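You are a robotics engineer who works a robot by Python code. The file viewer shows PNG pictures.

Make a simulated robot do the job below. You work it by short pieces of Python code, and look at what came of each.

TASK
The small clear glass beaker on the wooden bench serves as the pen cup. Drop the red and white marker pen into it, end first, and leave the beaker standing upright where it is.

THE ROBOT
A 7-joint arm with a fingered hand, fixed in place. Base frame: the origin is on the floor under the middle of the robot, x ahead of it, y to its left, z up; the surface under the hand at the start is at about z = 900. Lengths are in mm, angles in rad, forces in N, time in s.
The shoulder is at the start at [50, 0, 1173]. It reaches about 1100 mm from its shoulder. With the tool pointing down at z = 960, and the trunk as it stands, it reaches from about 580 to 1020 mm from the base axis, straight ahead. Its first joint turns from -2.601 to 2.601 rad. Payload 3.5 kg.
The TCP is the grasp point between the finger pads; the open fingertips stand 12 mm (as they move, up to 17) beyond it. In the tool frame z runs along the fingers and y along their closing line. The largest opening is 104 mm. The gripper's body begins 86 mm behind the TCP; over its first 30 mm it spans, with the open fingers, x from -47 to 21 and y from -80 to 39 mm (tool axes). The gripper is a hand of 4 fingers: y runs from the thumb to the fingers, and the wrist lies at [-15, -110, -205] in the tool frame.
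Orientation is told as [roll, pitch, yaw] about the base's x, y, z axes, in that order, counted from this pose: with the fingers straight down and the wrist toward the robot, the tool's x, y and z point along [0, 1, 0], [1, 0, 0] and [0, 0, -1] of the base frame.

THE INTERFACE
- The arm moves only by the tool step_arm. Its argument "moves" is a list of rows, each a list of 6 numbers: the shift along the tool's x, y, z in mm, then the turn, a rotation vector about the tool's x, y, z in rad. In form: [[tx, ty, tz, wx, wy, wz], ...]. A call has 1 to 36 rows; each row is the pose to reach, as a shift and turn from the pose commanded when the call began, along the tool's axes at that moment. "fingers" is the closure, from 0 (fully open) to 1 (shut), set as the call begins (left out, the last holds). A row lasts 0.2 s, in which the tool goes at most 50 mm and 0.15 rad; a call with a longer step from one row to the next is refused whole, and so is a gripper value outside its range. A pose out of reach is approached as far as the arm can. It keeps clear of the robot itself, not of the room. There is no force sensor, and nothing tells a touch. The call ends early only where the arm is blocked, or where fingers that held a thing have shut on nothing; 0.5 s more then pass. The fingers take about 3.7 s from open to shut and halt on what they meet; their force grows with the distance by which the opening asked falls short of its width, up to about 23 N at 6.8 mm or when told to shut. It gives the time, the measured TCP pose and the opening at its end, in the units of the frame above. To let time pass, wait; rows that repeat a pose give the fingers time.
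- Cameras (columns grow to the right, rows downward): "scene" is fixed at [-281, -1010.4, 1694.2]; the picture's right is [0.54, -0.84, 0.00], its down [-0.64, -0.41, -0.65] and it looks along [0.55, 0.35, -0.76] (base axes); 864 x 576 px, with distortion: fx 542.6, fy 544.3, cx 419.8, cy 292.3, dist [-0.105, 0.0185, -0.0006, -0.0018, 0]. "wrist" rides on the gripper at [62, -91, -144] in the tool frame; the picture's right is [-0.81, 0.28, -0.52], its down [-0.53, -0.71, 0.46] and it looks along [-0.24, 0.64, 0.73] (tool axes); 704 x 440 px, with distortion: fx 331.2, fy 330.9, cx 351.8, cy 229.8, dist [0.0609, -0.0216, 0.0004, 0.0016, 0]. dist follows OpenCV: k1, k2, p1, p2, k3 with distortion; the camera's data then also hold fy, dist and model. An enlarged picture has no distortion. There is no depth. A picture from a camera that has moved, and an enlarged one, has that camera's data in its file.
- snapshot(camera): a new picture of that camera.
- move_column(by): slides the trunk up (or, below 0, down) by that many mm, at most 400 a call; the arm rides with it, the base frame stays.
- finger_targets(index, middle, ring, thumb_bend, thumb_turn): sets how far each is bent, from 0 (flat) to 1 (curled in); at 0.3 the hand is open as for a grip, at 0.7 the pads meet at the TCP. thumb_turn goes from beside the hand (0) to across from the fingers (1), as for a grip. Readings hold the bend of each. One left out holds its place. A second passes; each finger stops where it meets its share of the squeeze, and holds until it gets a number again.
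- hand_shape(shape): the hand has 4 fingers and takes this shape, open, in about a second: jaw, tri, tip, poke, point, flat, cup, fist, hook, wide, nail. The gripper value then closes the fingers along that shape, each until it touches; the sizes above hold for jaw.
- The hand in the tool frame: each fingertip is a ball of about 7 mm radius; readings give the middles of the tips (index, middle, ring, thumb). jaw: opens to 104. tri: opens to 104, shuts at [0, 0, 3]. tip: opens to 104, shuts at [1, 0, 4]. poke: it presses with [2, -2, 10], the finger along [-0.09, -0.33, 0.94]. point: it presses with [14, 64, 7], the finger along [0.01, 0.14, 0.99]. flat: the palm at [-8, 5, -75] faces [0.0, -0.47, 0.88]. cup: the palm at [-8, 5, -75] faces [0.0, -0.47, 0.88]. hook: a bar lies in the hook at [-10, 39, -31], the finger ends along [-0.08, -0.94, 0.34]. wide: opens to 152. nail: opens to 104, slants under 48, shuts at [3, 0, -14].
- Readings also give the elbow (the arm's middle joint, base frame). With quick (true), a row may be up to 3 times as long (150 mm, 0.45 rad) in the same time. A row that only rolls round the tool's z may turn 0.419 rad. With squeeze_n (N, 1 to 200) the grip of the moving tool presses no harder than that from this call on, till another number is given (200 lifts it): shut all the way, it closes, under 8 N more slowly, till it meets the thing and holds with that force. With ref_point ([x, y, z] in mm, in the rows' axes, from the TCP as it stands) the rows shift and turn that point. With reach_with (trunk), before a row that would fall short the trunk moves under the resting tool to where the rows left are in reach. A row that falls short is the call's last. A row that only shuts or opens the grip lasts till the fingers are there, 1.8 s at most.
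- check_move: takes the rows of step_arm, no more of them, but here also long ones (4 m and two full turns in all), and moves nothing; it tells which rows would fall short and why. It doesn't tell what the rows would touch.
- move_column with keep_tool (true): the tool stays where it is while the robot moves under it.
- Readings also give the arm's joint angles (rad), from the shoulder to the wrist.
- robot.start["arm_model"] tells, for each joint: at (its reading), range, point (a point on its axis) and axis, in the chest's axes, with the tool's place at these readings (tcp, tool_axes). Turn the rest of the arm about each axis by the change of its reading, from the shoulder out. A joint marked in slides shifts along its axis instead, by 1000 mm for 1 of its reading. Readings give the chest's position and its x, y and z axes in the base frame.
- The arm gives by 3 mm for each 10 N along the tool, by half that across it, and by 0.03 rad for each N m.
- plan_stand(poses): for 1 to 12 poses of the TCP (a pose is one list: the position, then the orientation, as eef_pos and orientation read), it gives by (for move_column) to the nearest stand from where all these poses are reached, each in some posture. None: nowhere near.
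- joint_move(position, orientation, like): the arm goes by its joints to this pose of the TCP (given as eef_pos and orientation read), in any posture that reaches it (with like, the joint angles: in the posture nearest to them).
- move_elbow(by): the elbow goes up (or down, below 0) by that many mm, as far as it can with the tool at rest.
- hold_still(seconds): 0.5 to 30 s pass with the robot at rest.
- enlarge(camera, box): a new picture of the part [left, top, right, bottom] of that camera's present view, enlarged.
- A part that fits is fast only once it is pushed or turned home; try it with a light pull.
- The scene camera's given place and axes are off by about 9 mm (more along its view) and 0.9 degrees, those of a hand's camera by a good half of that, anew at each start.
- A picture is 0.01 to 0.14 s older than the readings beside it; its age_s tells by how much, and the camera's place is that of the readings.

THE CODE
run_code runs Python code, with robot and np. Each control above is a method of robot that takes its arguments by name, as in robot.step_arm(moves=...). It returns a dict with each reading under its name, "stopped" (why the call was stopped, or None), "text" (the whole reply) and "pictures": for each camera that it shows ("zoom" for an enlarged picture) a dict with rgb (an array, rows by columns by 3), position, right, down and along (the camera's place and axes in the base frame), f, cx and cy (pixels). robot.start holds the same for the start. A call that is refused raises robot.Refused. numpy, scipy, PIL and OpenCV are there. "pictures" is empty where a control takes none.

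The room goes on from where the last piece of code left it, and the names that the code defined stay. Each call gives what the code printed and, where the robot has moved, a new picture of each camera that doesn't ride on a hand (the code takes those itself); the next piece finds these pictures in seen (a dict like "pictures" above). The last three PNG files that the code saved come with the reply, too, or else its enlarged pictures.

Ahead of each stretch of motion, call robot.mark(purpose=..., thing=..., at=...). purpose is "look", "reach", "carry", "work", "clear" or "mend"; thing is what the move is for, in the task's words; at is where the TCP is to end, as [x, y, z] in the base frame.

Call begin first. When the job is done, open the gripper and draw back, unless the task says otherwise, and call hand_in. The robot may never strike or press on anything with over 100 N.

Request:
begin()

```text
The code runs in /workdir/runs/start0.
t: 0.0
eef_pos: [241.6, -747.0, 1186.2]
orientation: [-0.001, -0.001, 0.0]
opening: 103.7
shape: jaw
bend: [0.3, 0.3, 0.3, 0.3, 0.97]
fingertips: [[6.5, 57.7, 2.7], [-11.5, 59.0, 3.9], [-28.1, 59.0, -0.3], [-0.3, -58.4, 2.4]]
joint angles: [1.464, 1.85, 0.197, 0.199, 0.651, -1.731, -1.318]
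elbow: [121.5, -665.9, 1364.4]
trunk travel left (down, up): [-658.0, 52.0]
chest position: [-1.6, -0.9, 1172.8]
chest axes: [[1.0, 0.0, 0.001], [0.0, 1.0, 0.0008], [-0.001, -0.0008, 1.0]]
at 0 s; pictures: scene
```

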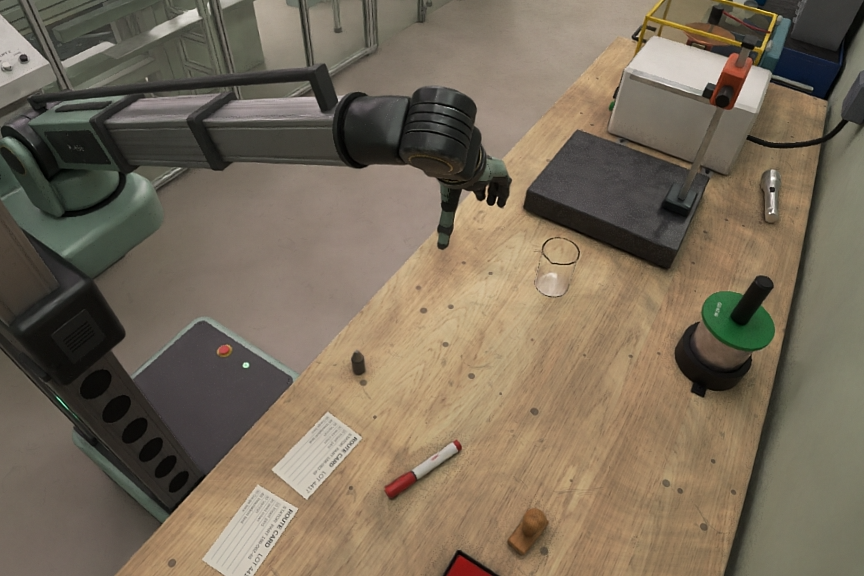

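```python
from PIL import Image
import cv2, json
print({k:(v if k!='pictures' else None) for k,v in robot.start.items()})
sc=robot.start['pictures']['scene']; print({k:v for k,v in sc.items() if k!='rgb'})
z1=robot.enlarge(camera='scene',box=[364,420,484,520])['pictures']['zoom']
z2=robot.enlarge(camera='scene',box=[497,217,617,317])['pictures']['zoom']
w=robot.snapshot(camera='wrist')['pictures']['wrist']
for n,p in (('z1',z1),('z2',z2),('w',w)):
    Image.fromarray(p['rgb']).save(n+'.png'); print({k:v for k,v in p.items() if k!='rgb'},p['rgb'].shape)
```

```text
{'stopped': None, 'text': 't: 0.0\neef_pos: [241.6, -747.0, 1186.2]\norientation: [-0.001, -0.001, 0.0]\nopening: 103.7\nshape: jaw\nbend: [0.3, 0.3, 0.3, 0.3, 0.97]\nfingertips: [[6.5, 57.7, 2.7], [-11.5, 59.0, 3.9], [-28.1, 59.0, -0.3], [-0.3, -58.4, 2.4]]\njoint angles: [1.464, 1.85, 0.197, 0.199, 0.651, -1.731, -1.318]\nelbow: [121.5, -665.9, 1364.4]\ntrunk travel left (down, up): [-658.0, 52.0]\nchest position: [-1.6, -0.9, 1172.8]\nchest axes: [[1.0, 0.0, 0.001], [0.0, 1.0, 0.0008], [-0.001, -0.0008, 1.0]]', 't': 0.0, 'eef_pos': [241.6, -747.0, 1186.2], 'orientation': [-0.001, -0.001, 0.0], 'opening': 103.7, 'shape': 'jaw', 'bend': [0.3, 0.3, 0.3, 0.3, 0.97], 'fingertips': [[6.5, 57.7, 2.7], [-11.5, 59.0, 3.9], [-28.1, 59.0, -0.3], [-0.3, -58.4, 2.4]], 'joint angles': [1.464, 1.85, 0.197, 0.199, 0.651, -1.731, -1.318], 'elbow': [121.5, -665.9, 1364.4], 'trunk travel left (down, up)': [-658.0, 52.0], 'chest position': [-1.6, -0.9, 1172.8], 'chest axes': [[1.0, 0.0, 0.001], [0.0, 1.0, 0.0008], [-0.001, -0.0008, 1.0]], 'pictures': None, 'arm_model': {'at': [1.46433, 1.85075, 0.19687, 0.19932, 0.65118, -1.73084, -1.31703], 'range': [[-2.56563, 2.56563], [0.66323, 2.40855], [0.0, 0.24435], [0.0, 0.24435], [-2.86234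, 2.86234], [-2.00713, 2.00713], [-3.00197, 3.00197]], 'point': [[51.0, 0.8, -129.4], [51.1, 0.9, 0.6], [99.9, -454.8, 132.7], [122.4, -664.3, 193.4], [122.4, -664.3, 193.4], [132.6, -759.8, 221.1], [171.7, -759.9, 169.2]], 'axis': [[-0.001, -0.0008, -1.0], [-0.9943, -0.1062, 0.001], [0.1023, -0.9554, 0.277], [0.1023, -0.9554, 0.277], [0.1023, -0.9554, 0.277], [-0.7736, -0.2514, -0.5816], [0.601, -0.0006, -0.7992]], 'slides': [False, False, True, True, False, False, False], 'tcp': [242.8, -745.0, 15.8], 'tool_axes': [[0.0, 1.0, -0.0007], [1.0, 0.0, -0.001], [-0.001, -0.0007, -1.0]]}}
{'position': array([ -281. , -1010.4,  1694.2]), 'right': array([ 0.5429, -0.8398,  0.    ]), 'down': array([-0.6386, -0.4128, -0.6494]), 'along': array([ 0.5454,  0.3525, -0.7605]), 'f': 542.6, 'cx': 419.8, 'cy': 292.3, 'fy': 544.3, 'dist': array([-0.105 ,  0.0185, -0.0006, -0.0018,  0.    ]), 'model': 'radial', 'age_s': 0.026}
{'position': array([ -281. , -1010.4,  1694.2]), 'right': array([ 0.5429, -0.8398,  0.    ]), 'down': array([-0.6386, -0.4128, -0.6494]), 'along': array([ 0.5454,  0.3525, -0.7605]), 'f': 3010.9, 'cx': 406.9, 'cy': -711.1, 'age_s': 0.026} (576, 864, 3)
{'position': array([ -281. , -1010.4,  1694.2]), 'right': array([ 0.5429, -0.8398,  0.    ]), 'down': array([-0.6386, -0.4128, -0.6494]), 'along': array([ 0.5454,  0.3525, -0.7605]), 'f': 3082.0, 'cx': -358.3, 'cy': 433.6, 'age_s': 0.026} (576, 864, 3)
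{'position': array([ 150.3, -684.6, 1331.3]), 'right': array([ 0.2748, -0.8109,  0.5166]), 'down': array([-0.7131, -0.5324, -0.4561]), 'along': array([ 0.6448, -0.2432, -0.7247]), 'f': 331.2, 'cx': 351.8, 'cy': 229.8, 'fy': 330.9, 'dist': array([ 0.0609, -0.0216,  0.0004,  0.0016,  0.    ]), 'model': 'radial', 'age_s': 0.037} (440, 704, 3)
at 0 s; pictures: z1.png, z2.png, w.png
```

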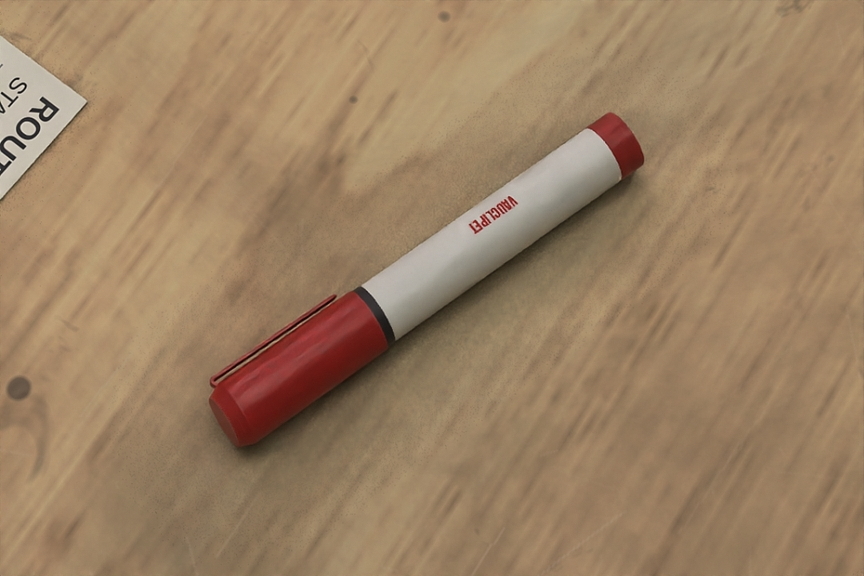

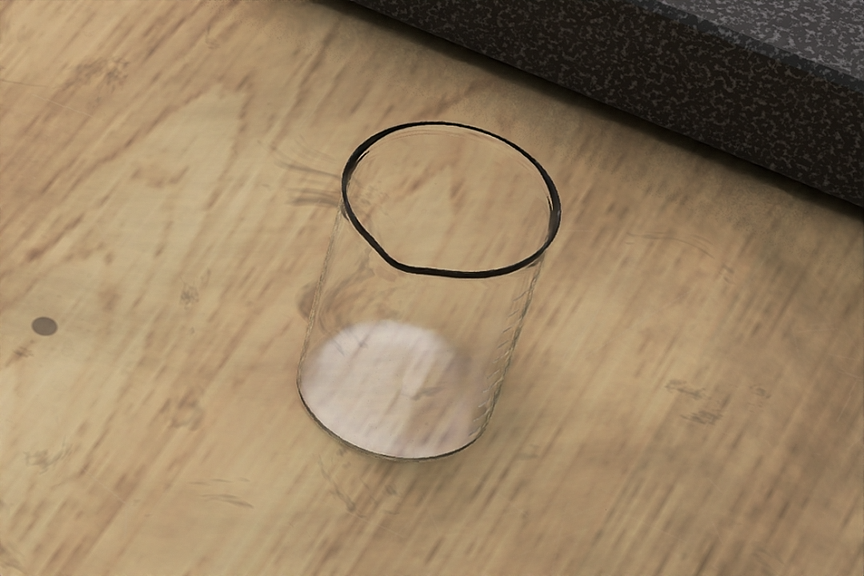

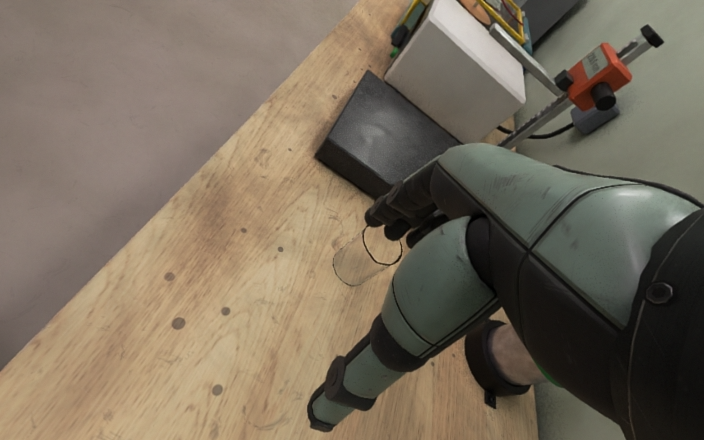

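```python
from scipy.spatial.transform import Rotation as Rot
def ray(p,u,v):
    f=p['f']; fy=p.get('fy',f)
    if 'dist' in p:
        K=np.array([[f,0,p['cx']],[0,fy,p['cy']],[0,0,1.]])
        x,y=cv2.undistortPoints(np.array([[[u,v]]],float),K,np.array(p['dist']))[0,0]
    else: x,y=(u-p['cx'])/f,(v-p['cy'])/fy
    d=np.array(p['along'])+x*np.array(p['right'])+y*np.array(p['down'])
    return np.array(p['position'],float),d/np.linalg.norm(d)
def onz(p,u,v,z):
    o,d=ray(p,u,v); return o+d*(z-o[2])/d[2]
def proj(p,X):
    X=np.atleast_2d(X).astype(float)-p['position']
    c=np.stack([X@p['right'],X@p['down'],X@p['along']],1)
    f=p['f']; fy=p.get('fy',f)
    K=np.array([[f,0,p['cx']],[0,fy,p['cy']],[0,0,1.]])
    return cv2.projectPoints(c,np.zeros(3),np.zeros(3),K,np.array(p.get('dist',np.zeros(5)),float))[0][:,0]
def tri(rs):
    A=np.zeros((3,3));b=np.zeros(3)
    for o,d in rs:
        M=np.eye(3)-np.outer(d,d);A+=M;b+=M@o
    X=np.linalg.solve(A,b)
    return X,[np.linalg.norm(np.cross(X-o,d)) for o,d in rs]
np.set_printoptions(precision=3,suppress=True)
print(onz(z1,226,419,909),onz(z1,630,141,909))
print(onz(z2,392,390,900))
for a,b in (((449,307),(225.5,311)),((423,310),(179,323)),((419,287),(169.5,277)),((445,344),(217.5,390)),((524,207),(315,157)),((577,130),(367,70))):
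    print(tri([ray(sc,*a),ray(w,*b)]))
za=robot.enlarge(camera='scene',box=[390,220,600,360])['pictures']['zoom']
zb=robot.enlarge(camera='wrist',box=[140,200,460,400])['pictures']['zoom']
Image.fromarray(za['rgb']).save('za.png');Image.fromarray(zb['rgb']).save('zb.png')
```

```text
[ -67.474 -816.479  909.   ] [  55.687 -866.172  909.   ]
[ 444.794 -847.721  900.   ]
(array([ 301.179, -708.34 ,  891.275]), [np.float64(7.284914507570645), np.float64(7.284914507570608)])
(array([ 266.938, -670.276,  889.97 ]), [np.float64(5.917884306411613), np.float64(5.917884306411603)])
(array([ 310.614, -631.16 ,  889.105]), [np.float64(4.369648947541503), np.float64(4.369648947541216)])
(array([ 221.092, -746.622,  892.641]), [np.float64(5.893455947448664), np.float64(5.893455947448915)])
(array([ 616.052, -706.722,  913.806]), [np.float64(4.060887123311675), np.float64(4.060887123311855)])
(array([ 902.472, -706.547,  960.129]), [np.float64(6.115680225478796), np.float64(6.115680225478873)])
at 0 s; pictures: za.png, zb.png
```

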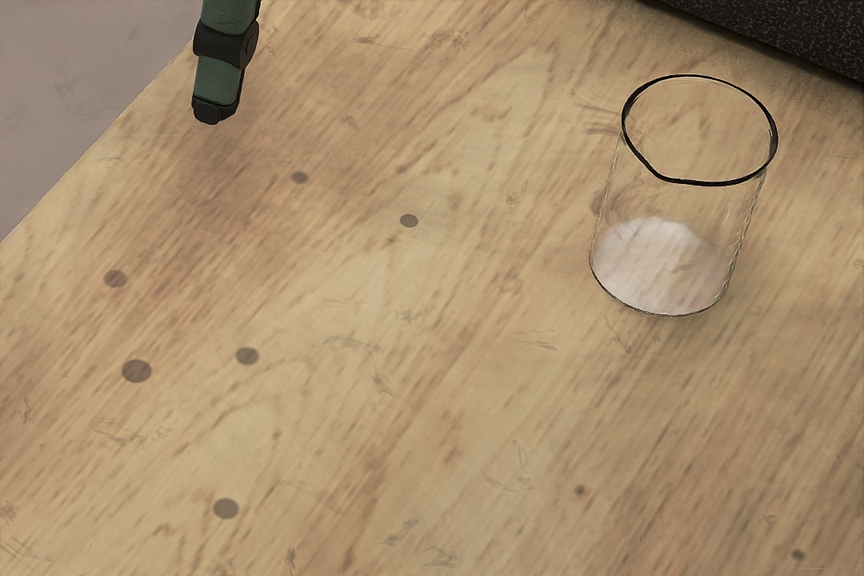

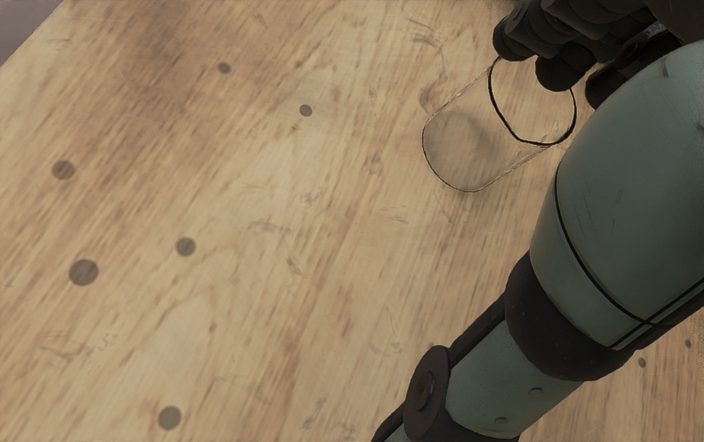

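```python
from scipy.optimize import least_squares
am=robot.start['arm_model']
R0=np.array([[0,1,0],[1,0,0],[0,0,-1.]]).T
def Rof(o): return Rot.from_euler('xyz',o).as_matrix()@R0
def oof(R): return Rot.from_matrix(R@R0.T).as_euler('xyz')
chest=np.array(robot.start['chest position']); CA=np.array(robot.start['chest axes']).T
def fk(q):
    R=np.eye(3);t=np.zeros(3)
    for i in range(7):
        a=np.array(am['axis'][i]);a/=np.linalg.norm(a);p=np.array(am['point'][i]);d=q[i]-am['at'][i]
        if am['slides'][i]: Ri=np.eye(3);ti=a*d*1000
        else: Ri=Rot.from_rotvec(a*d).as_matrix();ti=p-Ri@p
        t=R@ti+t;R=R@Ri
    return chest+CA@(R@np.array(am['tcp'])+t),CA@R@np.array(am['tool_axes']).T
lo,hi=np.array(am['range']).T
def ik(p,R,q0):
    def f(q):
        pp,RR=fk(q); return np.r_[pp-p,300*Rot.from_matrix(RR@R.T).as_rotvec(),100*(q[2]-q[3])]
    s=least_squares(f,np.clip(q0,lo+1e-4,hi-1e-4),bounds=(lo,hi)); return s.x,np.linalg.norm(s.fun)
q0=np.array(am['at']); print(fk(q0))
up=np.array([0,0,1.])
# beaker fit in z2
rim=np.array([(343,188),(350,160),(378,135),(430,123),(480,131),(520,151),(548,180),(559,212),(548,246),(515,269),(470,275)],float)
base=np.array([(298,385),(306,409),(335,436),(370,454),(410,460),(450,454),(478,438)],float)
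def circ(P):
    A=np.c_[2*P[:,:2],np.ones(len(P))];s=np.linalg.lstsq(A,(P[:,:2]**2).sum(1),rcond=None)[0];return s[:2],np.sqrt(s[2]+s[:2]@s[:2])
print('base',circ(np.array([onz(z2,*u,900) for u in base])))
for h in (980,985,990,995): print(h,circ(np.array([onz(z2,*u,h) for u in rim])))
cap=onz(z1,226,419,905);tail=onz(z1,628,141,905)
c=(cap-tail);c/=np.linalg.norm(c)
def Rgrasp(c,al):
    z=-up*np.cos(al)+c*np.sin(al); x=-c*np.cos(al)-up*np.sin(al); return np.c_[x,np.cross(z,x),z]
def Rdrop(psi,al):
    h=np.array([np.cos(psi),np.sin(psi),0]); z=h*np.cos(al)-up*np.sin(al); x=up*np.cos(al)+h*np.sin(al); return np.c_[x,np.cross(z,x),z]
for al in (0,0.2):
    g=tail+c*25; Rg=Rgrasp(c,al)
    q=q0.copy(); Rs=Rof(robot.start['orientation']); ps=np.array(robot.start['eef_pos'])
    rv=Rot.from_matrix(Rg@Rs.T).as_rotvec()
    for s in np.linspace(0,1,9):
        q,e=ik(ps+(g-ps)*s,Rot.from_rotvec(rv*s).as_matrix()@Rs,q); print(s,q,round(e,2))
    qg=q
    for psi in (-150,-120,-90,-60,-30):
        Rd=Rdrop(np.radians(psi),al); d=np.array([445,-848,1030.])
        rv=Rot.from_matrix(Rd@Rg.T).as_rotvec(); q=qg; E=0;T=0
        for s in np.linspace(0,1,15):
            qn,e=ik(g+(d-g)*s,Rot.from_rotvec(rv*s).as_matrix()@Rg,q);E=max(E,e);T=T+abs(qn-q);q=qn
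        print('psi',psi,np.linalg.norm(rv).round(2),q,round(E,1),T)
```

```text
(array([ 241.184, -745.913, 1188.247]), array([[ 0.,  1.,  0.],
       [ 1.,  0.,  0.],
       [ 0.,  0., -1.]]))
base (array([ 447.798, -847.859]), np.float64(33.884899189563995))
980 (array([ 459.079, -845.907]), np.float64(34.86236035668274))
985 (array([ 453.898, -847.058]), np.float64(34.618294546309755))
990 (array([ 448.717, -848.21 ]), np.float64(34.37422873590022))
995 (array([ 443.535, -849.362]), np.float64(34.130162925507925))
0.0 [ 1.464  1.848  0.198  0.198  0.652 -1.727 -1.319] 0.0
0.125 [ 1.497  1.81   0.186  0.186  0.609 -1.576 -1.176] 0.0
0.25 [ 1.523  1.769  0.175  0.175  0.551 -1.425 -1.02 ] 0.0
0.375 [ 1.54   1.725  0.167  0.167  0.472 -1.277 -0.843] 0.0
0.5 [ 1.551  1.678  0.161  0.161  0.369 -1.14  -0.638] 0.0
0.625 [ 1.557  1.63   0.159  0.159  0.235 -1.023 -0.397] 0.0
0.75 [ 1.557  1.58   0.16   0.16   0.07  -0.938 -0.116] 0.0
0.875 [ 1.556  1.532  0.166  0.166 -0.117 -0.895  0.194] 0.0
1.0 [ 1.555  1.486  0.175  0.175 -0.301 -0.901  0.513] 0.0
psi -150 2.51 [ 0.906  1.434  0.244  0.244 -1.563 -2.007  3.002] 166.4 [0.65  0.162 0.108 0.108 1.262 1.295 2.489]
psi -120 2.18 [ 0.884  1.443  0.244  0.244 -1.528 -1.761  3.002] 97.6 [0.672 0.16  0.12  0.12  1.227 1.165 2.489]
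psi -90 1.89 [ 0.909  1.453  0.212  0.212 -1.474 -1.293  3.002] 81.6 [0.646 0.175 0.101 0.101 1.265 0.926 2.489]
psi -60 1.68 [ 1.019  1.445  0.167  0.167 -1.434 -0.653  3.002] 67.3 [0.537 0.164 0.067 0.067 1.438 0.8   2.489]
psi -30 1.58 [ 1.19   1.355  0.162  0.162  2.862 -0.214 -1.299] 12.2 [0.365 0.148 0.049 0.049 3.163 0.933 2.189]
0.0 [ 1.464  1.848  0.198  0.198  0.652 -1.727 -1.319] 0.0
0.125 [ 1.49   1.814  0.185  0.185  0.581 -1.57  -1.181] 0.0
0.25 [ 1.507  1.775  0.174  0.174  0.494 -1.415 -1.023] 0.0
0.375 [ 1.516  1.733  0.166  0.166  0.384 -1.267 -0.839] 0.0
0.5 [ 1.519  1.686  0.161  0.161  0.246 -1.136 -0.62 ] 0.0
0.625 [ 1.517  1.637  0.16   0.16   0.077 -1.033 -0.361] 0.0
0.75 [ 1.512  1.586  0.163  0.163 -0.118 -0.972 -0.067] 0.0
0.875 [ 1.508  1.535  0.171  0.171 -0.319 -0.962  0.245] 0.0
1.0 [ 1.506  1.487  0.184  0.184 -0.498 -1.002  0.546] 0.0
psi -150 2.51 [ 0.911  1.476  0.244  0.244 -1.371 -2.007  3.002] 158.2 [0.595 0.121 0.085 0.085 0.915 1.056 2.456]
psi -120 2.18 [ 0.889  1.471  0.244  0.244 -1.372 -1.752  3.002] 68.1 [0.617 0.093 0.099 0.099 0.874 0.875 2.456]
psi -90 1.89 [ 0.909  1.455  0.213  0.213 -1.39  -1.301  3.002] 29.7 [0.596 0.09  0.086 0.086 0.931 0.63  2.456]
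psi -60 1.68 [ 1.009  1.425  0.169  0.169 -1.451 -0.684  3.002] 10.7 [0.497 0.1   0.06  0.06  1.077 0.584 2.456]
psi -30 1.58 [1.172 1.406 0.158 0.158 0.883 0.009 0.567] 0.0 [0.334 0.138 0.045 0.045 1.382 1.011 1.145]
at 0 s; pictures: none, as the robot has not moved
```

```python
al=0
g=tail+c*25; Rg=Rgrasp(c,al); qg,_=ik(g,Rg,np.array([1.555,1.486,.175,.175,-.3,-.9,.51]))
for psi in (-20,-10,0,10,20,30):
    Rd=Rdrop(np.radians(psi),al); d=np.array([445,-848,1130.])
    rv=Rot.from_matrix(Rd@Rg.T).as_rotvec(); q=qg; E=0;T=0;m=9
    for s in np.linspace(0,1,15):
        qn,e=ik(g+(d-g)*s,Rot.from_rotvec(rv*s).as_matrix()@Rg,q);E=max(E,e);T=T+abs(qn-q);q=qn;m=min(m,abs(q[5]))
    q2,e2=ik(d-[0,0,110],Rd,q)
    print('psi',psi,np.linalg.norm(rv).round(2),q,round(E,1),T,round(m,2),q2,round(e2,1))
views={}
def grab(name,state,wboxes=(),sboxes=()):
    v={'state':{k:x for k,x in state.items() if k not in('pictures','text')}}
    v['w']=robot.snapshot(camera='wrist')['pictures']['wrist']
    v['wz']=[robot.enlarge(camera='wrist',box=list(b))['pictures']['zoom'] for b in wboxes]
    v['sz']=[robot.enlarge(camera='scene',box=list(b))['pictures']['zoom'] for b in sboxes]
    views[name]=v; return v
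v=grab('start',robot.start,[(262,365,382,440),(325,185,445,260),(0,220,352,440),(150,60,470,260),(300,210,428,290)],[(410,170,554,266)])
# clean enlarged tiles of the bench from the scene camera
tiles=[robot.enlarge(camera='scene',box=[x,y,x+216,y+144])['pictures']['zoom'] for x,y in ((300,288),(500,288),(280,432),(480,432),(420,180),(360,360))]
Image.fromarray(v['wz'][0]['rgb']).save('a.png');Image.fromarray(v['wz'][1]['rgb']).save('b.png');Image.fromarray(v['sz'][0]['rgb']).save('c.png')
def tipsW(st): return np.array(st['eef_pos'])+np.array(st['fingertips'])@Rof(st['orientation']).T
T=tipsW(robot.start)
print(proj(v['wz'][0],T),proj(v['wz'][1],T),proj(v['sz'][0],T))
```

```text
psi -20 1.57 [ 1.228  1.489  0.159  0.159  1.901 -0.247 -0.339] 0.0 [0.327 0.108 0.04  0.04  2.201 0.655 0.954] 0.25 [ 1.228  1.34   0.168  0.168  2.338 -0.327 -0.794] 0.0
psi -10 1.58 [ 1.277  1.491  0.169  0.169  1.73  -0.463 -0.178] 0.0 [0.278 0.118 0.033 0.033 2.031 0.438 0.691] 0.46 [ 1.277  1.346  0.177  0.177  1.997 -0.506 -0.479] 0.0
psi 0 1.61 [ 1.318  1.494  0.182  0.182  1.666 -0.676 -0.122] 0.0 [0.237 0.126 0.03  0.03  1.967 0.225 0.635] 0.68 [ 1.318  1.353  0.19   0.19   1.835 -0.702 -0.341] 0.0
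psi 10 1.65 [ 1.35   1.497  0.198  0.198  1.632 -0.881 -0.095] 0.0 [0.206 0.133 0.034 0.034 1.932 0.037 0.608] 0.87 [ 1.35   1.362  0.206  0.206  1.741 -0.896 -0.269] 0.0
psi 20 1.7 [ 1.371  1.501  0.216  0.216  1.609 -1.076 -0.08 ] 0.0 [0.185 0.139 0.045 0.045 1.91  0.174 0.592] 0.9 [ 1.371  1.371  0.224  0.224  1.678 -1.085 -0.227] 0.0
psi 30 1.76 [ 1.383  1.504  0.236  0.236  1.592 -1.261 -0.07 ] 0.0 [0.173 0.145 0.062 0.062 1.893 0.36  0.583] 0.9 [ 1.383  1.38   0.243  0.243  1.632 -1.267 -0.2  ] 0.0
[[ 617.091 -869.31 ]
 [ 741.112 -785.993]
 [ 877.425 -725.29 ]
 [ 303.019  271.142]] [[ 247.784  181.637]
 [ 370.832  264.3  ]
 [ 506.077  324.528]
 [ -63.826 1313.149]] [[412.955 126.875]
 [479.051 153.06 ]
 [540.898 163.227]
 [193.767 409.135]]
at 0 s; pictures: a.png, b.png, c.png
```

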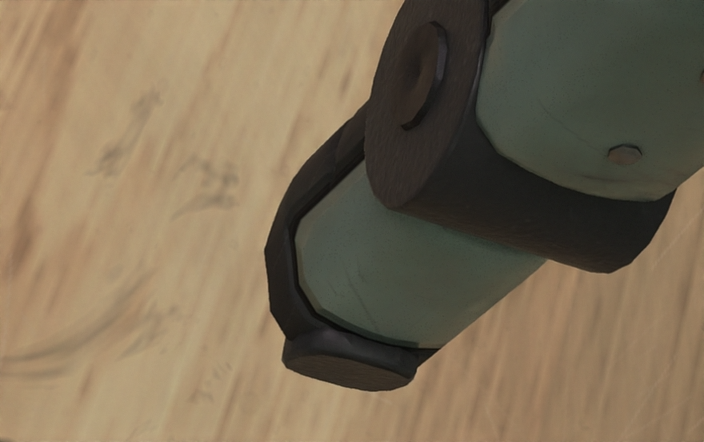

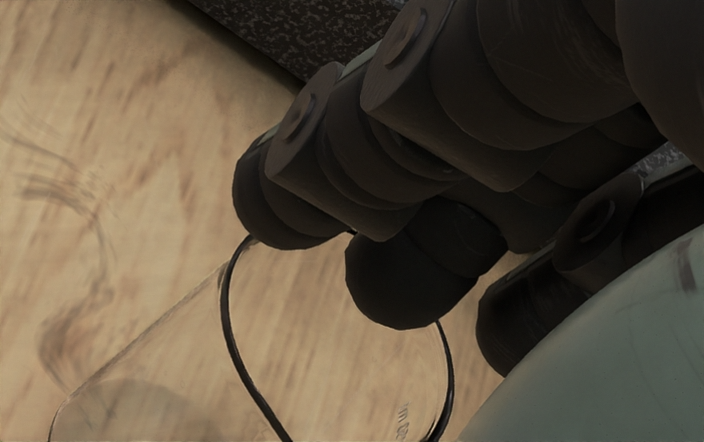

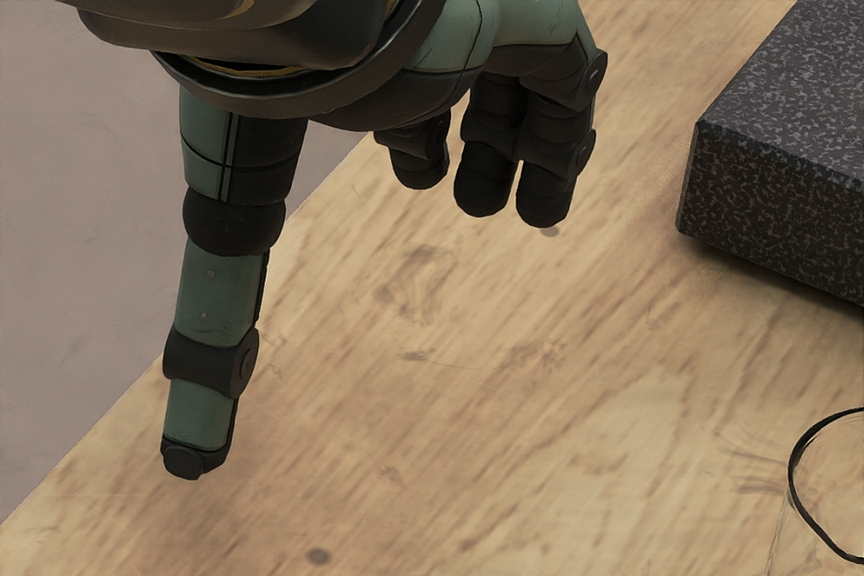

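```python
Pc=np.array(robot.start['eef_pos'],float); Rc=Rof(robot.start['orientation'])
def rows_of(poses): return [list(map(float,np.r_[Rc.T@(p-Pc),Rot.from_matrix(Rc.T@R).as_rotvec()])) for p,R in poses]
def sm(n):
    t=np.arange(1,n+1)/n; return t*t*(3-2*t)
def line(p,R,n):
    rv=Rot.from_matrix(R@Rc.T).as_rotvec()
    return [(Pc+(p-Pc)*s,Rot.from_rotvec(rv*s).as_matrix()@Rc) for s in sm(n)]
def go(poses,**k):
    global Pc,Rc,st
    st=robot.step_arm(moves=rows_of(poses),**k)
    Pc,Rc=np.array(poses[-1][0],float),poses[-1][1]
    print(st['text']); print('stopped',st['stopped'],'err',np.array(st['eef_pos'])-Pc,Rot.from_matrix(Rof(st['orientation'])@Rc.T).as_rotvec())
    return st
hov=np.array([g[0]+8,g[1]+5,965.])
poses=line(hov,Rg,21)
chk=robot.check_move(moves=rows_of(poses)); print(hov,chk['text'])
robot.mark(purpose='reach',thing='red and white marker pen',at=[float(hov[0]),float(hov[1]),912.])
r=robot.hand_shape(shape='tri'); print(r['text'])
go(poses,fingers=0.6)
v=grab('hover',st,[(200,220,552,440)],[(340,380,556,524)])
Image.fromarray(v['w']['rgb']).save('a.png');Image.fromarray(v['wz'][0]['rgb']).save('b.png');Image.fromarray(v['sz'][0]['rgb']).save('c.png')
```

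```text
[  41.894 -850.673  965.   ] every row is in reach
fingertips at the last pose, as now bent (base frame): [[26.0, -905.0, 964.0], [10.0, -900.0, 963.0], [-6.0, -894.0, 967.0], [64.0, -795.0, 965.0]]
t: 0.9
eef_pos: [241.6, -747.2, 1186.3]
orientation: [0.001, -0.001, 0.0]
opening: 102.3
shape: tri
bend: [0.31, 0.3, 0.92, 0.3, 0.97]
fingertips: [[7.7, 57.5, 2.9], [-8.9, 59.2, 3.7], [-25.1, -6.8, -50.2], [-0.3, -58.4, 2.4]]
joint angles: [1.464, 1.85, 0.197, 0.199, 0.653, -1.731, -1.316]
elbow: [122.2, -663.7, 1363.7]
trunk travel left (down, up): [-658.0, 52.0]
chest position: [-1.6, -0.9, 1172.8]
chest axes: [[1.0, 0.0, 0.001], [0.0, 1.0, 0.0008], [-0.001, -0.0008, 1.0]]
t: 6.3
eef_pos: [40.7, -850.4, 968.0]
orientation: [0.001, 0.002, -1.949]
opening: 41.1
shape: tri
bend: [0.54, 0.54, 0.95, 0.54, 1.0]
fingertips: [[8.7, 27.2, 3.9], [-9.2, 27.0, 4.2], [-25.2, -6.7, -54.8], [-0.2, -29.2, 2.9]]
joint angles: [1.545, 1.573, 0.169, 0.171, -0.29, -0.986, 0.492]
elbow: [66.1, -642.3, 1175.9]
joints allow a turn about the tool's z of: [1.396, -1.92]
trunk travel left (down, up): [-658.0, 52.0]
chest position: [-1.8, -0.9, 1172.8]
chest axes: [[1.0, 0.0, 0.0011], [0.0, 1.0, 0.0007], [-0.0011, -0.0007, 1.0]]
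stopped None err [-1.194  0.273  3.   ] [ 0.001 -0.002  0.003]
at 6 s; pictures: scene, a.png, b.png, c.png
```

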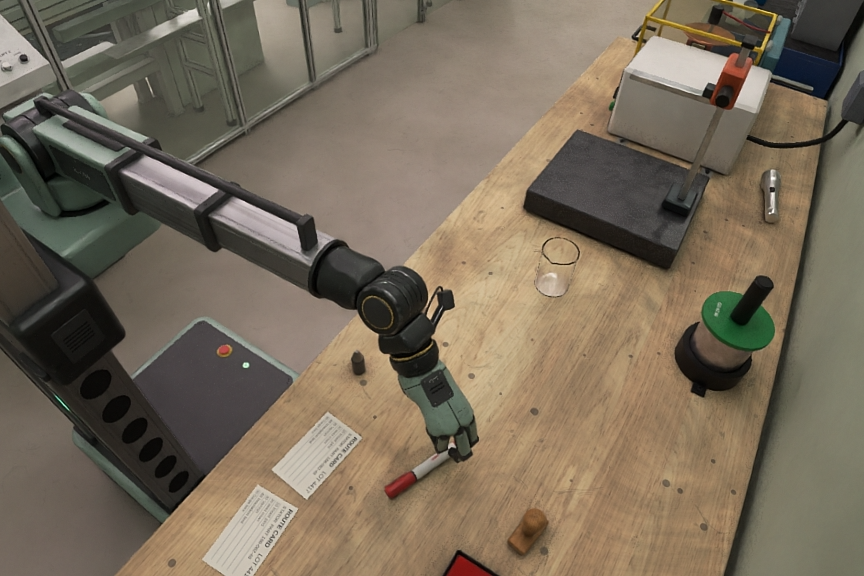

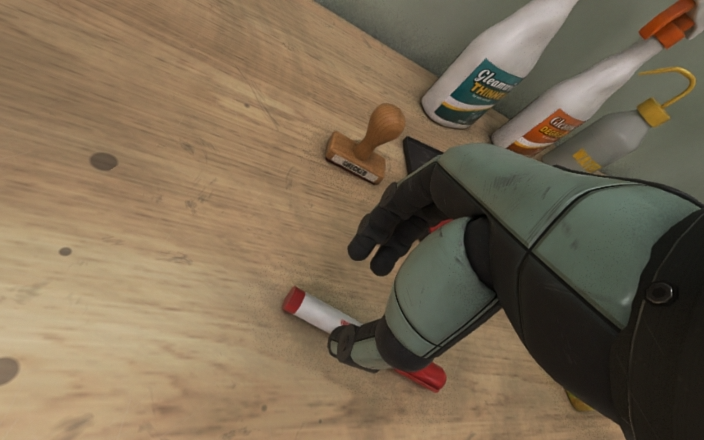

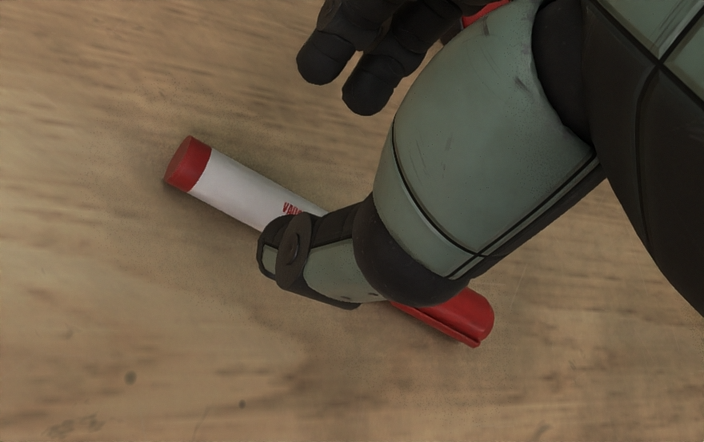

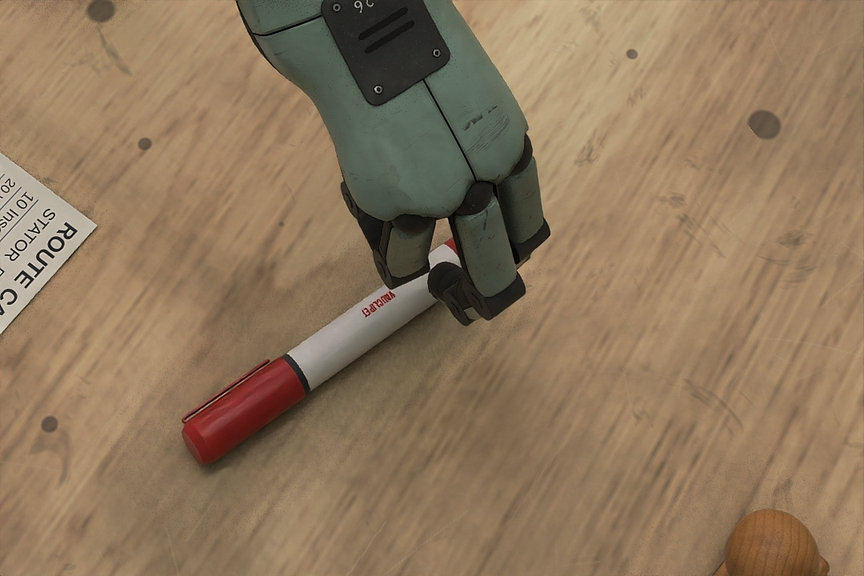

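```python
v=grab('hover',st,[(200,220,552,440),(0,110,352,330),(0,220,352,440),(320,215,440,290),(262,270,382,345),(360,335,480,410)],[(410,420,530,500)])
Image.fromarray(v['wz'][3]['rgb']).save('a.png');Image.fromarray(v['wz'][4]['rgb']).save('b.png');Image.fromarray(v['wz'][5]['rgb']).save('c.png')
def rect(p,x0,y0,W,H,z=900,s=1.0):
    xs,ys=np.meshgrid(x0+np.arange(W)*s,y0+np.arange(H)*s)
    X=np.c_[xs.ravel(),ys.ravel(),np.full(xs.size,z)]-p['position']
    d=X@p['along']
    u=(X@p['right']/d*p['f']+p['cx']).reshape(H,W).astype(np.float32); vv=(X@p['down']/d*p['f']+p['cy']).reshape(H,W).astype(np.float32)
    rgb=cv2.GaussianBlur(p['rgb'],(0,0),0.8)
    im=cv2.remap(rgb,u,vv,cv2.INTER_LINEAR).astype(np.float32)
    m=(im[...,0]>70)&(im[...,0]>im[...,1]*1.08)&(im[...,0]<im[...,1]*1.5)&(d.reshape(H,W)>0)
    gr=np.log(im.mean(2)+5); gr=gr-cv2.GaussianBlur(gr,(0,0),4)
    m=cv2.erode(cv2.morphologyEx(m.astype(np.uint8),cv2.MORPH_CLOSE,np.ones((5,5))),np.ones((13,13)))
    return gr,m
def match(pa,pb,x0,y0,W,H,hs=20,sr=25,thr=0.72):
    A,ma=rect(pa,x0,y0,W,H);B,mb=rect(pb,x0,y0,W,H);out=[]
    for y in range(hs+sr,H-hs-sr,20):
        for x in range(hs+sr,W-hs-sr,20):
            if ma[y-hs:y+hs+1,x-hs:x+hs+1].mean()<0.98: continue
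            r=cv2.matchTemplate(B[y-hs-sr:y+hs+sr+1,x-hs-sr:x+hs+sr+1],A[y-hs:y+hs+1,x-hs:x+hs+1],cv2.TM_CCOEFF_NORMED)
            j,i=np.unravel_index(r.argmax(),r.shape)
            if r.max()<thr or min(i,j)<1 or max(i,j)>2*sr-1: continue
            if mb[y+j-sr-hs:y+j-sr+hs+1,x+i-sr-hs:x+i-sr+hs+1].mean()<0.98: continue
            dx=.5*(r[j,i-1]-r[j,i+1])/(r[j,i-1]-2*r[j,i]+r[j,i+1]);dy=.5*(r[j-1,i]-r[j+1,i])/(r[j-1,i]-2*r[j,i]+r[j+1,i])
            out.append([x0+x,y0+y,x0+x+i-sr+dx,y0+y+j-sr+dy,r.max()])
    return np.array(out).reshape(-1,5)
M={}
for name,idx,area in (('start',(2,3),(50,-1050,700,560)),('hover',(0,1,2),(-200,-1250,560,600))):
    M[name]=np.vstack([match(views[name]['wz'][i],t,*area) for i in idx for t in tiles+[za]])
    d=M[name][:,2:4]-M[name][:,:2]; print(name,len(d),np.median(d,0),d.std(0),M[name][:,:2].min(0),M[name][:,:2].max(0))
print(proj(v['wz'][3],tipsW(st)))
```

```text
start 360 [-15.034   1.604] [1.75  0.783] [ 175. -845.] [ 595. -565.]
hover 85 [-0.133 -1.091] [0.377 0.614] [ -155. -1005.] [ 185. -805.]
[[189.592 190.825]
 [327.94  283.899]
 [864.685 448.276]
 [ 96.377 749.988]]
at 6 s; pictures: a.png, b.png, c.png
```

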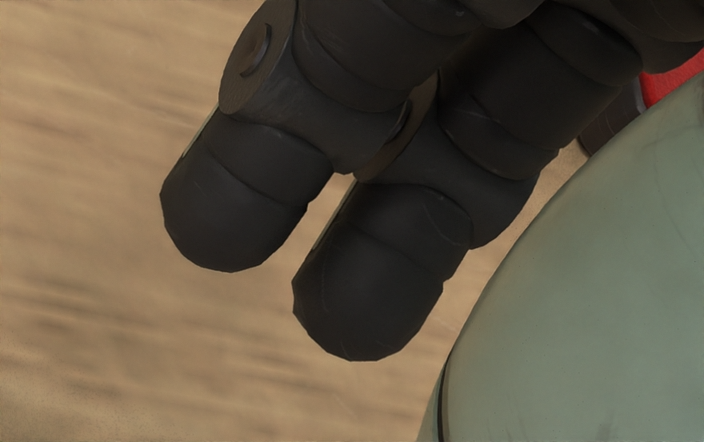

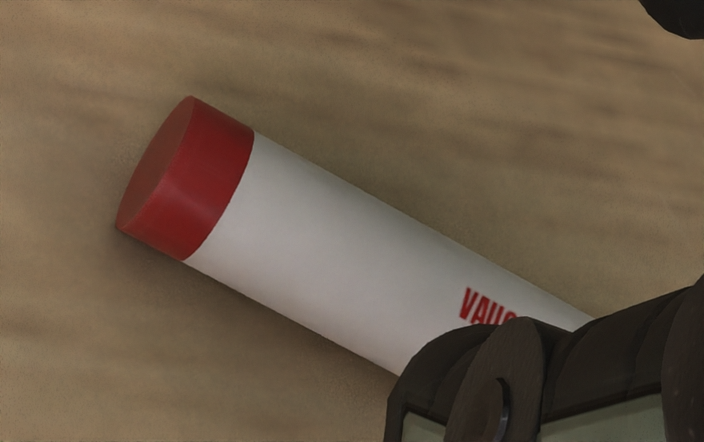

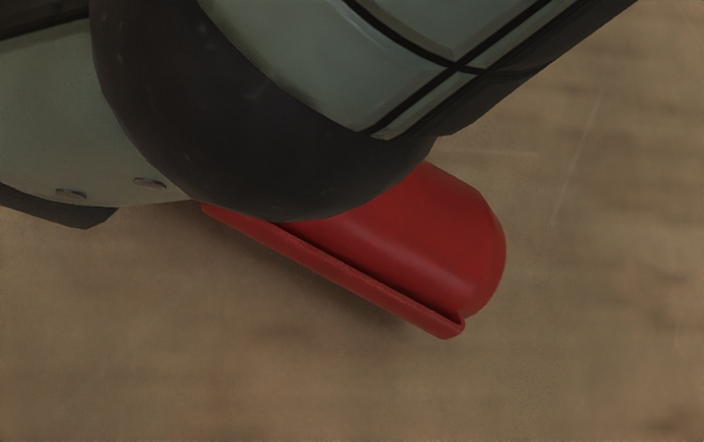

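```python
def corr(p,e):
    B=np.c_[p['right'],p['down'],p['along']]; B2=B@Rot.from_rotvec(e[3:6]).as_matrix()
    q=dict(p); q['position']=p['position']+B@e[:3]; q['right'],q['down'],q['along']=B2.T; return q
def remap_pts(p,e,XY,z):
    B=np.c_[p['right'],p['down'],p['along']]; D=np.c_[XY,np.full(len(XY),900.)]-p['position']
    D=(B@Rot.from_rotvec(e[3:6]).as_matrix()@np.linalg.inv(B)@D.T).T; o=p['position']+B@e[:3]
    return (o+D*((z-o[2])/D[:,2:3]))[:,:2]
T0=tipsW(robot.start);T1=tipsW(views['hover']['state'])
def res(x):
    es,ew,z=x[:6],x[6:12],x[12]; r=[es[:3]/[6,6,10],es[3:]/0.01,ew[:3]/3.5,ew[3:]/0.007,[(z-900)/10]]
    for k,n in enumerate(('start','hover')):
        en=x[13+6*k:19+6*k]; r+= [en[:3]/0.5,en[3:]/0.0015]
        r.append(((remap_pts(views[n]['w'],ew+en,M[n][:,:2],z)-remap_pts(sc,es,M[n][:,2:4],z))/0.6).ravel())
    r.append(((proj(corr(views['start']['sz'][0],es),T0[:3])-[(420,162),(481,189),(542,201)])/4).ravel())
    r.append(((proj(corr(views['start']['wz'][1],ew),T0[:2])-[(292,190),(408,268)])/6).ravel())
    r.append(((proj(corr(views['hover']['wz'][3],ew),T1[:2])-[(230,202),(364,290)])/6).ravel())
    return np.concatenate(r)
x0=np.zeros(25);x0[12]=900
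s=least_squares(res,x0,loss='soft_l1',x_scale='jac');es,ew,zb_=s.x[:6],s.x[6:12],s.x[12]
sd=np.sqrt(np.diag(np.linalg.inv(s.jac.T@s.jac)))
print(s.x,sd[:13],s.fun.std(),s.fun[-14:])
ewh=ew+s.x[19:25]; ews=ew+s.x[13:19]
Z1=corr(z1,es);W4=corr(views['hover']['wz'][4],ewh)
print('ring centre',tri([ray(Z1,604.5,154),ray(W4,218.5,195.5)]))
zc=zb_+9
print('tail w',onz(W4,154,162,zc),'tail s',onz(Z1,627,140,zc),'cap s',onz(Z1,226,419,zc+.5))
o,d1=ray(W4,254,131);o,d2=ray(W4,183,260);print('dia',np.linalg.norm(d1-d2)*np.linalg.norm(onz(W4,218,195,zc)-o))
Z2=corr(z2,es)
print('base',circ(np.array([onz(Z2,*u,zb_+2) for u in base])))
for h in (85,90,95): print(h,circ(np.array([onz(Z2,*u,zb_+h) for u in rim])))
Image.fromarray(views['start']['wz'][4]['rgb']).save('a.png')
```

```text
[ -6.     -1.08   -8.132   0.007   0.006  -0.008  -4.575  -0.676  -7.143
   0.002  -0.001   0.002 899.119  -0.05    0.14   -0.003   0.     -0.
  -0.     -0.086  -0.091  -0.114  -0.     -0.      0.   ] [1.938 1.022 2.103 0.001 0.002 0.002 0.559 0.478 0.623 0.002 0.002 0.002
 1.328] 0.32215834523868364 [-0.69   0.187  0.352  0.068  0.397 -0.25  -0.935  0.54  -0.525  0.807
  0.89  -0.842  0.707 -0.582]
ring centre (array([  54.273, -860.157,  908.012]), [np.float64(0.6707264805785363), np.float64(0.6707264805786041)])
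tail w [  62.116 -862.445  908.119] tail s [  61.651 -863.889  908.119] cap s [ -63.728 -815.176  908.619]
dia 16.58801366142214
base (array([ 461.051, -844.808]), np.float64(34.310054724221025))
85 (array([ 470.579, -842.811]), np.float64(35.477564136967))
90 (array([ 465.289, -843.962]), np.float64(35.23014991143139))
95 (array([ 459.999, -845.112]), np.float64(34.98273568591737))
at 6 s; pictures: a.png
```

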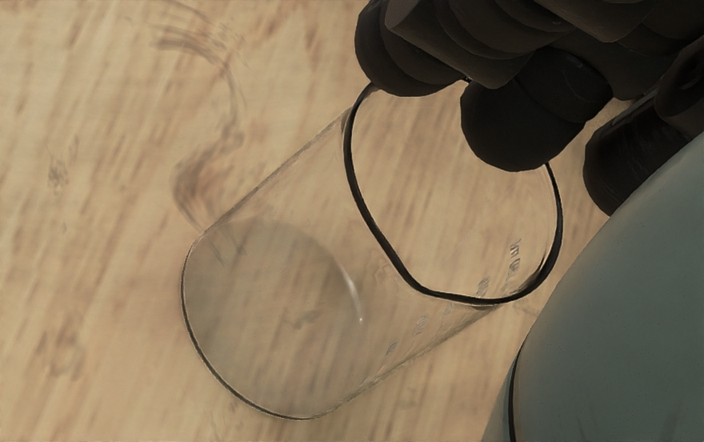

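```python
tail=np.array([62.,-862.9,908]);cap=np.array([-63.5,-814.6,908]);c=(cap-tail);L=np.linalg.norm(c);c/=L
Rg=Rgrasp(c,0);g=tail+21*c;g[2]=911.7
g=g+Rg[:,1]*0.7
Pc=np.array(st['eef_pos'],float)-[0,0,0.5]
robot.mark(purpose='reach',thing='red and white marker pen',at=list(map(float,g)))
go(line(g,Rg,7))
v=grab('low',st,[(270,210,446,385)],[(370,420,520,520)])
Image.fromarray(v['w']['rgb']).save('a.png');Image.fromarray(v['wz'][0]['rgb']).save('b.png');Image.fromarray(v['sz'][0]['rgb']).save('c.png')
print(g,L,tipsW(st))
```

```text
t: 8.0
eef_pos: [43.3, -854.9, 912.0]
orientation: [-0.001, 0.001, -1.94]
opening: 41.2
shape: tri
bend: [0.54, 0.55, 0.95, 0.54, 1.0]
fingertips: [[8.7, 27.2, 3.9], [-9.2, 27.0, 4.2], [-25.2, -6.7, -54.8], [-0.2, -29.2, 2.9]]
joint angles: [1.543, 1.497, 0.173, 0.176, -0.298, -0.915, 0.51]
elbow: [70.0, -648.7, 1126.0]
joints allow a turn about the tool's z of: [1.396, -1.745]
trunk travel left (down, up): [-658.0, 52.0]
chest position: [-1.8, -0.7, 1172.8]
chest axes: [[1.0, 0.0, 0.0011], [0.0, 1.0, 0.0006], [-0.0011, -0.0006, 1.0]]
stopped None err [1.15  1.111 0.3  ] [ 0.001  0.001 -0.002]
[  42.15  -856.011  911.7  ] 134.47356617566143 [[  41.596 -883.402  908.064]
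 [  24.974 -876.755  907.782]
 [  22.247 -839.628  966.832]
 [  53.649 -827.592  909.129]]
at 8 s; pictures: scene, a.png, b.png, c.png
```

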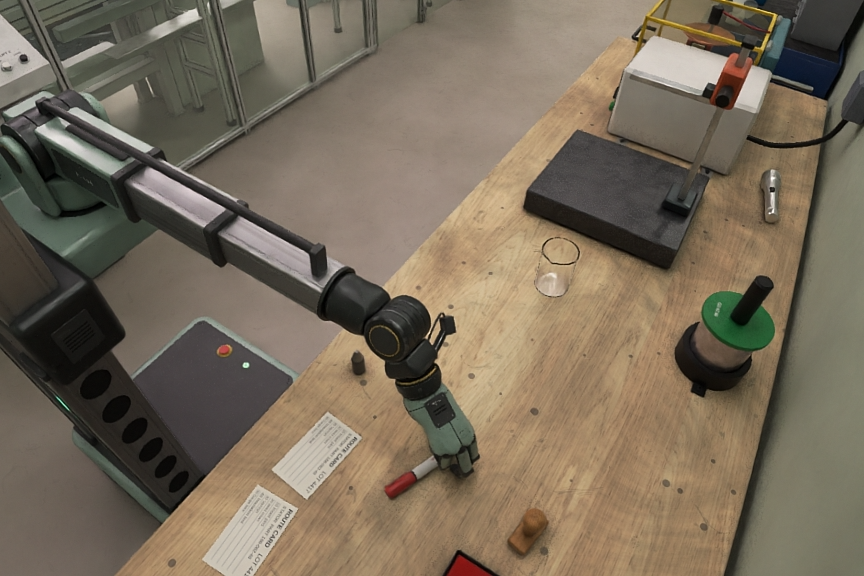

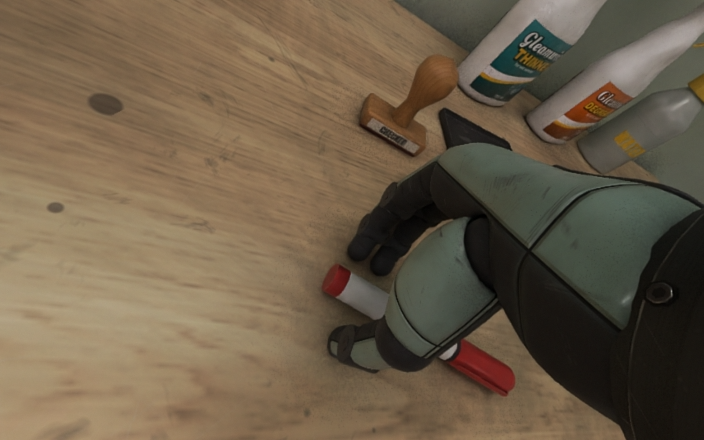

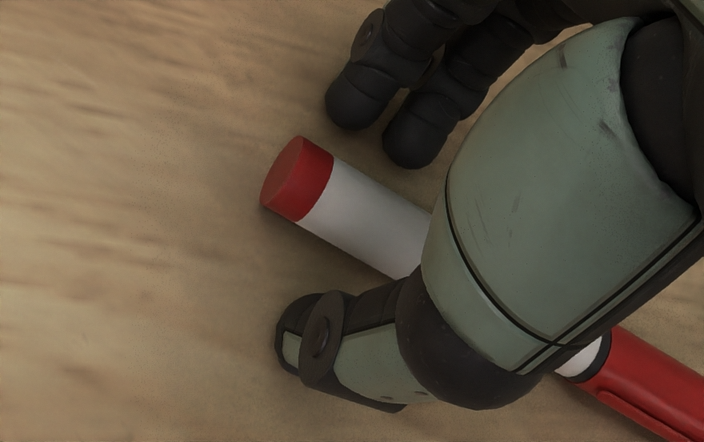

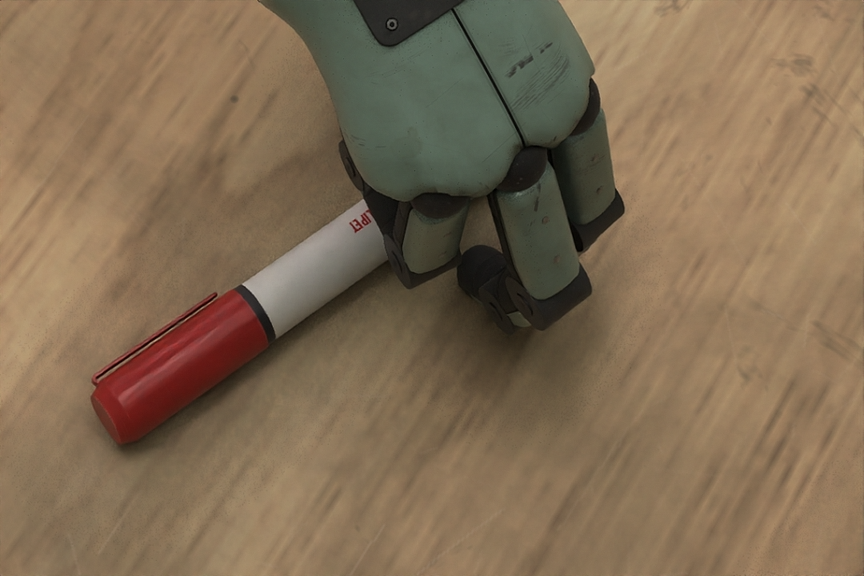

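```python
WL=corr(v['wz'][0],ew)
X,e=tri([ray(Z1,604.5,154),ray(W4,218.5,195.5),ray(WL,315,188)])
Xt=Rof(st['orientation']).T@(X-st['eef_pos']);print(X,e,Xt)
if abs(Xt[2]-3.7)<2 and abs(Xt[1])<4:
    go([(Pc,Rc)],fingers=1.0,squeeze_n=12)
    v=grab('shut',st,[(290,220,450,340),(400,310,560,410)],[(370,420,520,520)])
    Image.fromarray(v['w']['rgb']).save('a.png');Image.fromarray(v['wz'][0]['rgb']).save('b.png');Image.fromarray(v['sz'][0]['rgb']).save('c.png')
```

```text
[  54.129 -860.077  908.24 ] [np.float64(0.798329527244213), np.float64(0.5734101740091834), np.float64(0.3037665897475923)] [11.971  0.924  3.747]
t: 10.3
eef_pos: [43.8, -855.1, 912.2]
orientation: [0.001, 0.001, -1.94]
opening: 10.7
shape: tri
bend: [0.67, 0.67, 0.99, 0.64, 1.0]
fingertips: [[7.9, 10.4, 4.1], [-9.7, 10.6, 3.8], [-25.5, -7.3, -61.2], [0.9, -16.0, 3.0]]
joint angles: [1.543, 1.497, 0.173, 0.176, -0.298, -0.913, 0.51]
elbow: [70.0, -648.7, 1126.0]
joints allow a turn about the tool's z of: [1.396, -1.745]
trunk travel left (down, up): [-658.0, 52.0]
chest position: [-1.7, -0.6, 1172.8]
chest axes: [[1.0, 0.0, 0.001], [0.0, 1.0, 0.0005], [-0.001, -0.0005, 1.0]]
stopped None err [1.65  0.911 0.5  ] [ 0.001 -0.001 -0.002]
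at 10 s; pictures: scene, a.png, b.png, c.png
```

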